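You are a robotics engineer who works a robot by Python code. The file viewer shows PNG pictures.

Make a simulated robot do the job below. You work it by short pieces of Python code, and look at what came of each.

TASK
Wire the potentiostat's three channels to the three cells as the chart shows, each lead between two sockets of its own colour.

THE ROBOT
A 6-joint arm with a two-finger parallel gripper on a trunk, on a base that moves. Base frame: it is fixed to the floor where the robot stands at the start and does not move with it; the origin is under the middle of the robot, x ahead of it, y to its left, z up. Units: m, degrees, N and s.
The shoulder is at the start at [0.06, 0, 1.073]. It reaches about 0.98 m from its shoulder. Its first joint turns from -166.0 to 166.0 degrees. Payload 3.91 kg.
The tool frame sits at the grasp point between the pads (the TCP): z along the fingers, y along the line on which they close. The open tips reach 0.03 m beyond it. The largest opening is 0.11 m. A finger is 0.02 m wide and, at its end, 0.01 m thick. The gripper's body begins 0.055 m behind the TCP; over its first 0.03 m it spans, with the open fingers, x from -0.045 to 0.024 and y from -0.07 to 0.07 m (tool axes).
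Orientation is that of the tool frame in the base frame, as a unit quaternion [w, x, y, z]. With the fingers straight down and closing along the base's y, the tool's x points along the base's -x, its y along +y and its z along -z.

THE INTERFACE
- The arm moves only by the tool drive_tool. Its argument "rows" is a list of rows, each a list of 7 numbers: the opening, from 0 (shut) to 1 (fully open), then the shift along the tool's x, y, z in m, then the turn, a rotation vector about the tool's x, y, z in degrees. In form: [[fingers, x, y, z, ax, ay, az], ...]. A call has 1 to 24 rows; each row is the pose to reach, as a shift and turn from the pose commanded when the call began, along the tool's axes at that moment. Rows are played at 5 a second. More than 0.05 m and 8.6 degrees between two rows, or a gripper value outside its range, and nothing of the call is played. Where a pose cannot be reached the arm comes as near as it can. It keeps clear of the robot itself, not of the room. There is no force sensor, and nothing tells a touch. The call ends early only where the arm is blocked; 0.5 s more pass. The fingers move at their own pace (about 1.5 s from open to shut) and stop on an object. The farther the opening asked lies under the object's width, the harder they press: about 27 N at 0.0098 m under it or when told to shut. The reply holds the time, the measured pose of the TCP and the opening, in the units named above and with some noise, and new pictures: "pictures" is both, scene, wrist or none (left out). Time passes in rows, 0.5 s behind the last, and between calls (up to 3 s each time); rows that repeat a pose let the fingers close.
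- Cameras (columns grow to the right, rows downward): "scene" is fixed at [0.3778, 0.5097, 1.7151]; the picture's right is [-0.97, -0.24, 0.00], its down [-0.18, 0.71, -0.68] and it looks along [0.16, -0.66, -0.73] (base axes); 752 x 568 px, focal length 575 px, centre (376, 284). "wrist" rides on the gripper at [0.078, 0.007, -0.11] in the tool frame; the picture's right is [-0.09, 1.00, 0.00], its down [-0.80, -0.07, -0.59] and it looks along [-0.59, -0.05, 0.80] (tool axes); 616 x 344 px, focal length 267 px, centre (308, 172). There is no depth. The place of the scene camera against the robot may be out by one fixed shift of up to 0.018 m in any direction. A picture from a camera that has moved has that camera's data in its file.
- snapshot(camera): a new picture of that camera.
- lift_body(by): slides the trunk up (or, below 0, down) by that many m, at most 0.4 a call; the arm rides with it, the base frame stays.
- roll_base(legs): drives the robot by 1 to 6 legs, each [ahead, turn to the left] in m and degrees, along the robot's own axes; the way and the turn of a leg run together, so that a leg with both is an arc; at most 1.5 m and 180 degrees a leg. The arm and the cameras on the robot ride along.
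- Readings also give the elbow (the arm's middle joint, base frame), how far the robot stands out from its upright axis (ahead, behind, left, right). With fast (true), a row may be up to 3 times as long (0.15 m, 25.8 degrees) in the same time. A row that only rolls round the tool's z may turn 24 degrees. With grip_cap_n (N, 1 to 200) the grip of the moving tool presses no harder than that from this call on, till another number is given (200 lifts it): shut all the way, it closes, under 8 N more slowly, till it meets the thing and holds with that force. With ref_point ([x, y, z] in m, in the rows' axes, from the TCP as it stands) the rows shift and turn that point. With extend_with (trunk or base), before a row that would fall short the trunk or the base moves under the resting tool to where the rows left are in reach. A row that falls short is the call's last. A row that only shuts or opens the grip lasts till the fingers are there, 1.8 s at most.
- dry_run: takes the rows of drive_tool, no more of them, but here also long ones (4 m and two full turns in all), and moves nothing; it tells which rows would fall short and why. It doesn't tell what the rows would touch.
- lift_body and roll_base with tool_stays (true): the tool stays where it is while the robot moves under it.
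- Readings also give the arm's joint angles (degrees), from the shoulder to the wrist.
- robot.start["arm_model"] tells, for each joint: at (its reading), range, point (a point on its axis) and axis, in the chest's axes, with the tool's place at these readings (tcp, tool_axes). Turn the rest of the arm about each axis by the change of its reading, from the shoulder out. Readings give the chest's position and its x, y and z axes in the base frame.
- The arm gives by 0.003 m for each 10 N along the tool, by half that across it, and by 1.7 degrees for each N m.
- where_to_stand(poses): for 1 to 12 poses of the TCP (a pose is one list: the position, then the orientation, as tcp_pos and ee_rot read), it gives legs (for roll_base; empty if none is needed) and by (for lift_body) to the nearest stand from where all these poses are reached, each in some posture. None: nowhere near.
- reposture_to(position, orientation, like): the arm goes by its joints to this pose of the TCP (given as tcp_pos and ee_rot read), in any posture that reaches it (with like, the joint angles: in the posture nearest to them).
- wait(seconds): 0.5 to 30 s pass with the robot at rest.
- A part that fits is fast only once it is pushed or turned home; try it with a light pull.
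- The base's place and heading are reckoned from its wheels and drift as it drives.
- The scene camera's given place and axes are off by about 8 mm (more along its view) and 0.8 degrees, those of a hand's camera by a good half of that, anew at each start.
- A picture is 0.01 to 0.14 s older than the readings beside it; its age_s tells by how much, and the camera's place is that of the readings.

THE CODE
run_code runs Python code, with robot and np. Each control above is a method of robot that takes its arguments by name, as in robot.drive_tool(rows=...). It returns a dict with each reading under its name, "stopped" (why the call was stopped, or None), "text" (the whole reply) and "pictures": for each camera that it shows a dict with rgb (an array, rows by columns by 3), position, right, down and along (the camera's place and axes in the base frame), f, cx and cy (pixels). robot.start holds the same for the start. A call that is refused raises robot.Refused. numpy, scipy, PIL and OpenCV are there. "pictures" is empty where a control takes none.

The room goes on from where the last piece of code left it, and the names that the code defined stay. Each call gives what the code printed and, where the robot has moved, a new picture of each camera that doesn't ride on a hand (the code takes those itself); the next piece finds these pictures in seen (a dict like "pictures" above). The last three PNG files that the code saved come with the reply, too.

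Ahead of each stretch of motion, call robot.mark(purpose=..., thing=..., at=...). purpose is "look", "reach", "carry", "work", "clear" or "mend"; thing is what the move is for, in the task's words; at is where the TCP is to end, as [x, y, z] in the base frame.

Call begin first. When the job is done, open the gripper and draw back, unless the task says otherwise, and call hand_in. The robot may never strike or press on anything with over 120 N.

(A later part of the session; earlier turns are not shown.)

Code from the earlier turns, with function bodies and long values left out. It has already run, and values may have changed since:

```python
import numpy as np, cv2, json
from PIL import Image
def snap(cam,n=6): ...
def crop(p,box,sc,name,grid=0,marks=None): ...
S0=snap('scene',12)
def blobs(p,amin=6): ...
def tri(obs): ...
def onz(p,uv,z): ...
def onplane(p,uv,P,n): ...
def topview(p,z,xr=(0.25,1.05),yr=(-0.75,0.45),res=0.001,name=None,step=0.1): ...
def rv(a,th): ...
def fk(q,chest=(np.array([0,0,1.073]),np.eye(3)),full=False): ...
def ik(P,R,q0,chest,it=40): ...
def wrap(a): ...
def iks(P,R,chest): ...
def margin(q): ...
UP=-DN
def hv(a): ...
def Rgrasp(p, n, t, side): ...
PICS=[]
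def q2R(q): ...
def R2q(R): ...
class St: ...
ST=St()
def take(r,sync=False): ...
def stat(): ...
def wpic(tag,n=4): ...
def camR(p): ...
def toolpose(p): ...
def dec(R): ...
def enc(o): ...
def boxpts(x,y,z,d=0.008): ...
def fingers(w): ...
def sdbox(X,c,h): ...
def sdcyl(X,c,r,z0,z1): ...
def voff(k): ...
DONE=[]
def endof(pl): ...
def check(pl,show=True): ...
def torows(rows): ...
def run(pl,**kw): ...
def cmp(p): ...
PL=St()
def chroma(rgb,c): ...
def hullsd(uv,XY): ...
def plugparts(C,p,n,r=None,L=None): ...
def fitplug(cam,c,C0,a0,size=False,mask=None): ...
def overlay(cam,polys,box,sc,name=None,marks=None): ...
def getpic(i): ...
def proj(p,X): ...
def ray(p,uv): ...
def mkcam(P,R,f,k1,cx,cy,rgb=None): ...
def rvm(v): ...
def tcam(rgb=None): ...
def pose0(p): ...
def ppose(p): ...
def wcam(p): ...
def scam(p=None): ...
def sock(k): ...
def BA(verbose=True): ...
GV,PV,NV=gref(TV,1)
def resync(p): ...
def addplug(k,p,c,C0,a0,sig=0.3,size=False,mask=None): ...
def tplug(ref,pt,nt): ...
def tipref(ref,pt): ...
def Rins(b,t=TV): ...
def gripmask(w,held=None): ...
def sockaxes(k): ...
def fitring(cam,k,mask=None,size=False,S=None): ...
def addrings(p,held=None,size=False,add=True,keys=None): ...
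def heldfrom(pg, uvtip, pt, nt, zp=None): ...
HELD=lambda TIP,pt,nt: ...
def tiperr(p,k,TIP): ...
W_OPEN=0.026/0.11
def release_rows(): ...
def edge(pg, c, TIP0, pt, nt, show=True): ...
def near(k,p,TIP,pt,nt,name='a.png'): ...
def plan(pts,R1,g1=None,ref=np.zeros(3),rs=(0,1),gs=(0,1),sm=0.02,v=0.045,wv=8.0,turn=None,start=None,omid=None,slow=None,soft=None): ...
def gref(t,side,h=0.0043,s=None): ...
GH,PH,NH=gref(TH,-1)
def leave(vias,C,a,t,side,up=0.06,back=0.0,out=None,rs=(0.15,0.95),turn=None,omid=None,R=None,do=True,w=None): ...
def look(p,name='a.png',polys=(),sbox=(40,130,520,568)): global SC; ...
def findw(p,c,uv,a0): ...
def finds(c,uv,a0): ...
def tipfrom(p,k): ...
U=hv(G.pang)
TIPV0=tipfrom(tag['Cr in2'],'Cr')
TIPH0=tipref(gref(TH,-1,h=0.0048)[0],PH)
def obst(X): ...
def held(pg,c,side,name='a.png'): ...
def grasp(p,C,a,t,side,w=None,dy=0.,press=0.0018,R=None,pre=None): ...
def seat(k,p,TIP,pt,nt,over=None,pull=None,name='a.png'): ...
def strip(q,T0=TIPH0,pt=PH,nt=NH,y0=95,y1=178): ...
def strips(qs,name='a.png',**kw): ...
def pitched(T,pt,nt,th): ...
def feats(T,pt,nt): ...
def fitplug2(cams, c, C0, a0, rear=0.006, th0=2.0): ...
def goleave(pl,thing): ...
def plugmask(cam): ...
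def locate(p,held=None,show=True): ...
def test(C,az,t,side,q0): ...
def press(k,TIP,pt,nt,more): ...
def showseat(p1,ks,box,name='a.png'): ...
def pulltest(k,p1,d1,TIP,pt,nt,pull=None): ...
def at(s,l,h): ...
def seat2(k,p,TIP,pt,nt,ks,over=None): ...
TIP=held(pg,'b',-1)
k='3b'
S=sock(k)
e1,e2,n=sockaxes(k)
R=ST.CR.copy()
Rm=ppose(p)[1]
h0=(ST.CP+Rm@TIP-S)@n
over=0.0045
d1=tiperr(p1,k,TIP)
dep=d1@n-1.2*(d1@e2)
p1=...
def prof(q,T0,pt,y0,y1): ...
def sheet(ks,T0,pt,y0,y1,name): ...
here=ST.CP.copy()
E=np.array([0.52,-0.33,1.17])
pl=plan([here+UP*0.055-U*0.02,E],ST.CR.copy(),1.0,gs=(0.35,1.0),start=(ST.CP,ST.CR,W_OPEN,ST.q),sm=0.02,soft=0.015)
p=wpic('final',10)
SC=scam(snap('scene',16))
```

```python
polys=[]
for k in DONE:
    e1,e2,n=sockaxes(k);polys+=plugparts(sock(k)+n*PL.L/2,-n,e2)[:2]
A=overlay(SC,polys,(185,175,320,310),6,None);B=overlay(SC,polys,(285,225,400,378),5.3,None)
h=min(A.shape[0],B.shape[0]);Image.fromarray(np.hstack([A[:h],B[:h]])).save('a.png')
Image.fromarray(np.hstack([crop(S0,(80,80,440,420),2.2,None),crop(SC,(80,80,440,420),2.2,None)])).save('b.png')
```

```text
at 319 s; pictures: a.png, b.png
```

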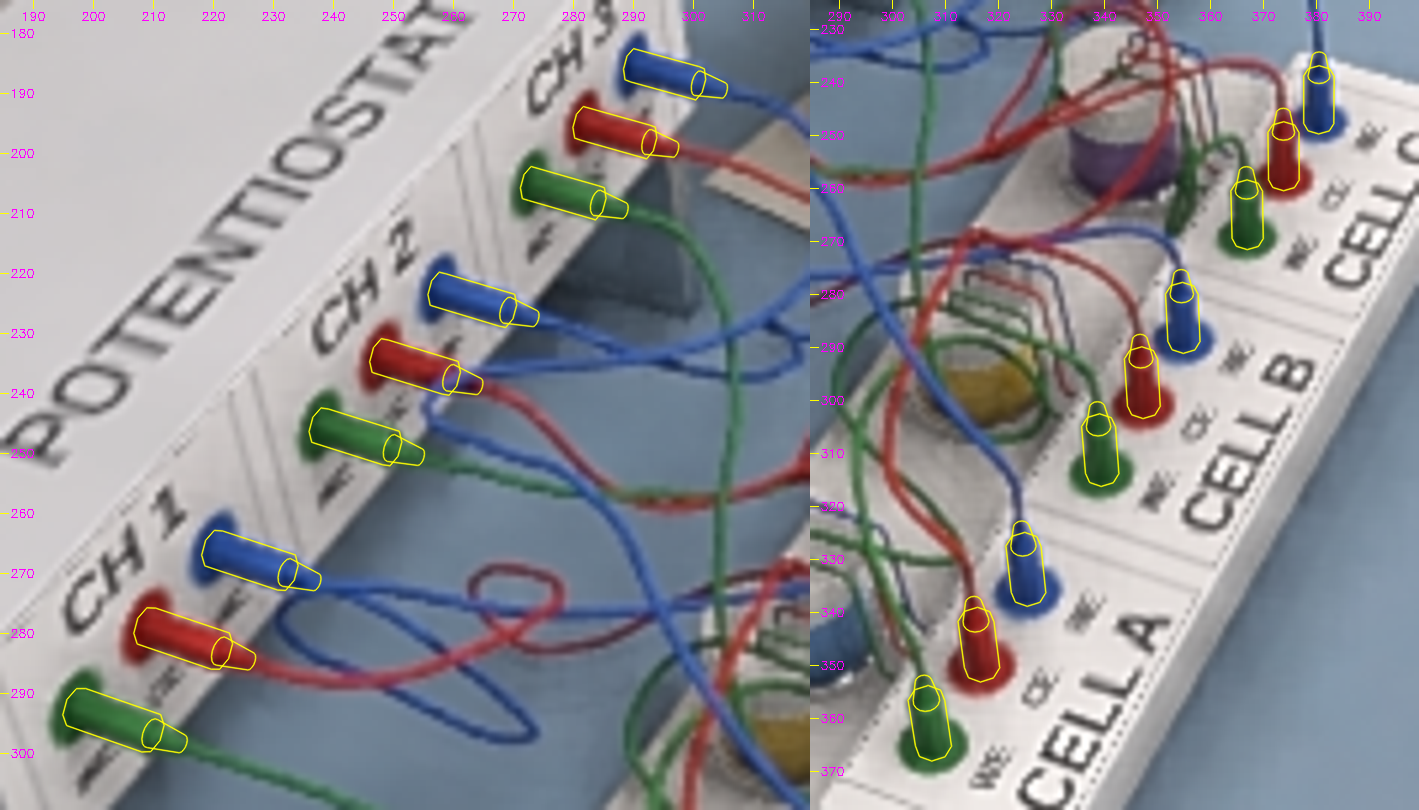

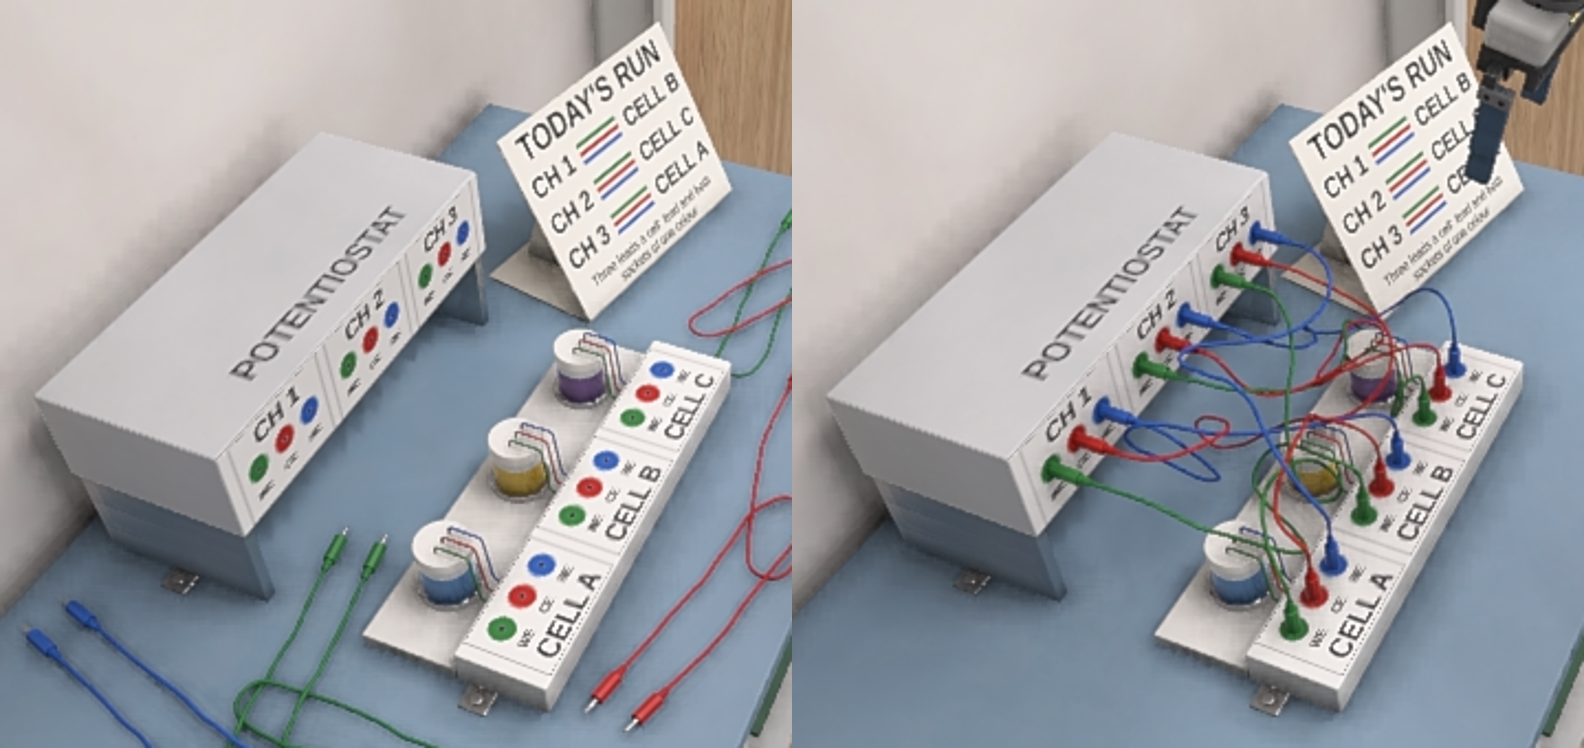

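Request:
hand_in()

```text
Handed in.
```

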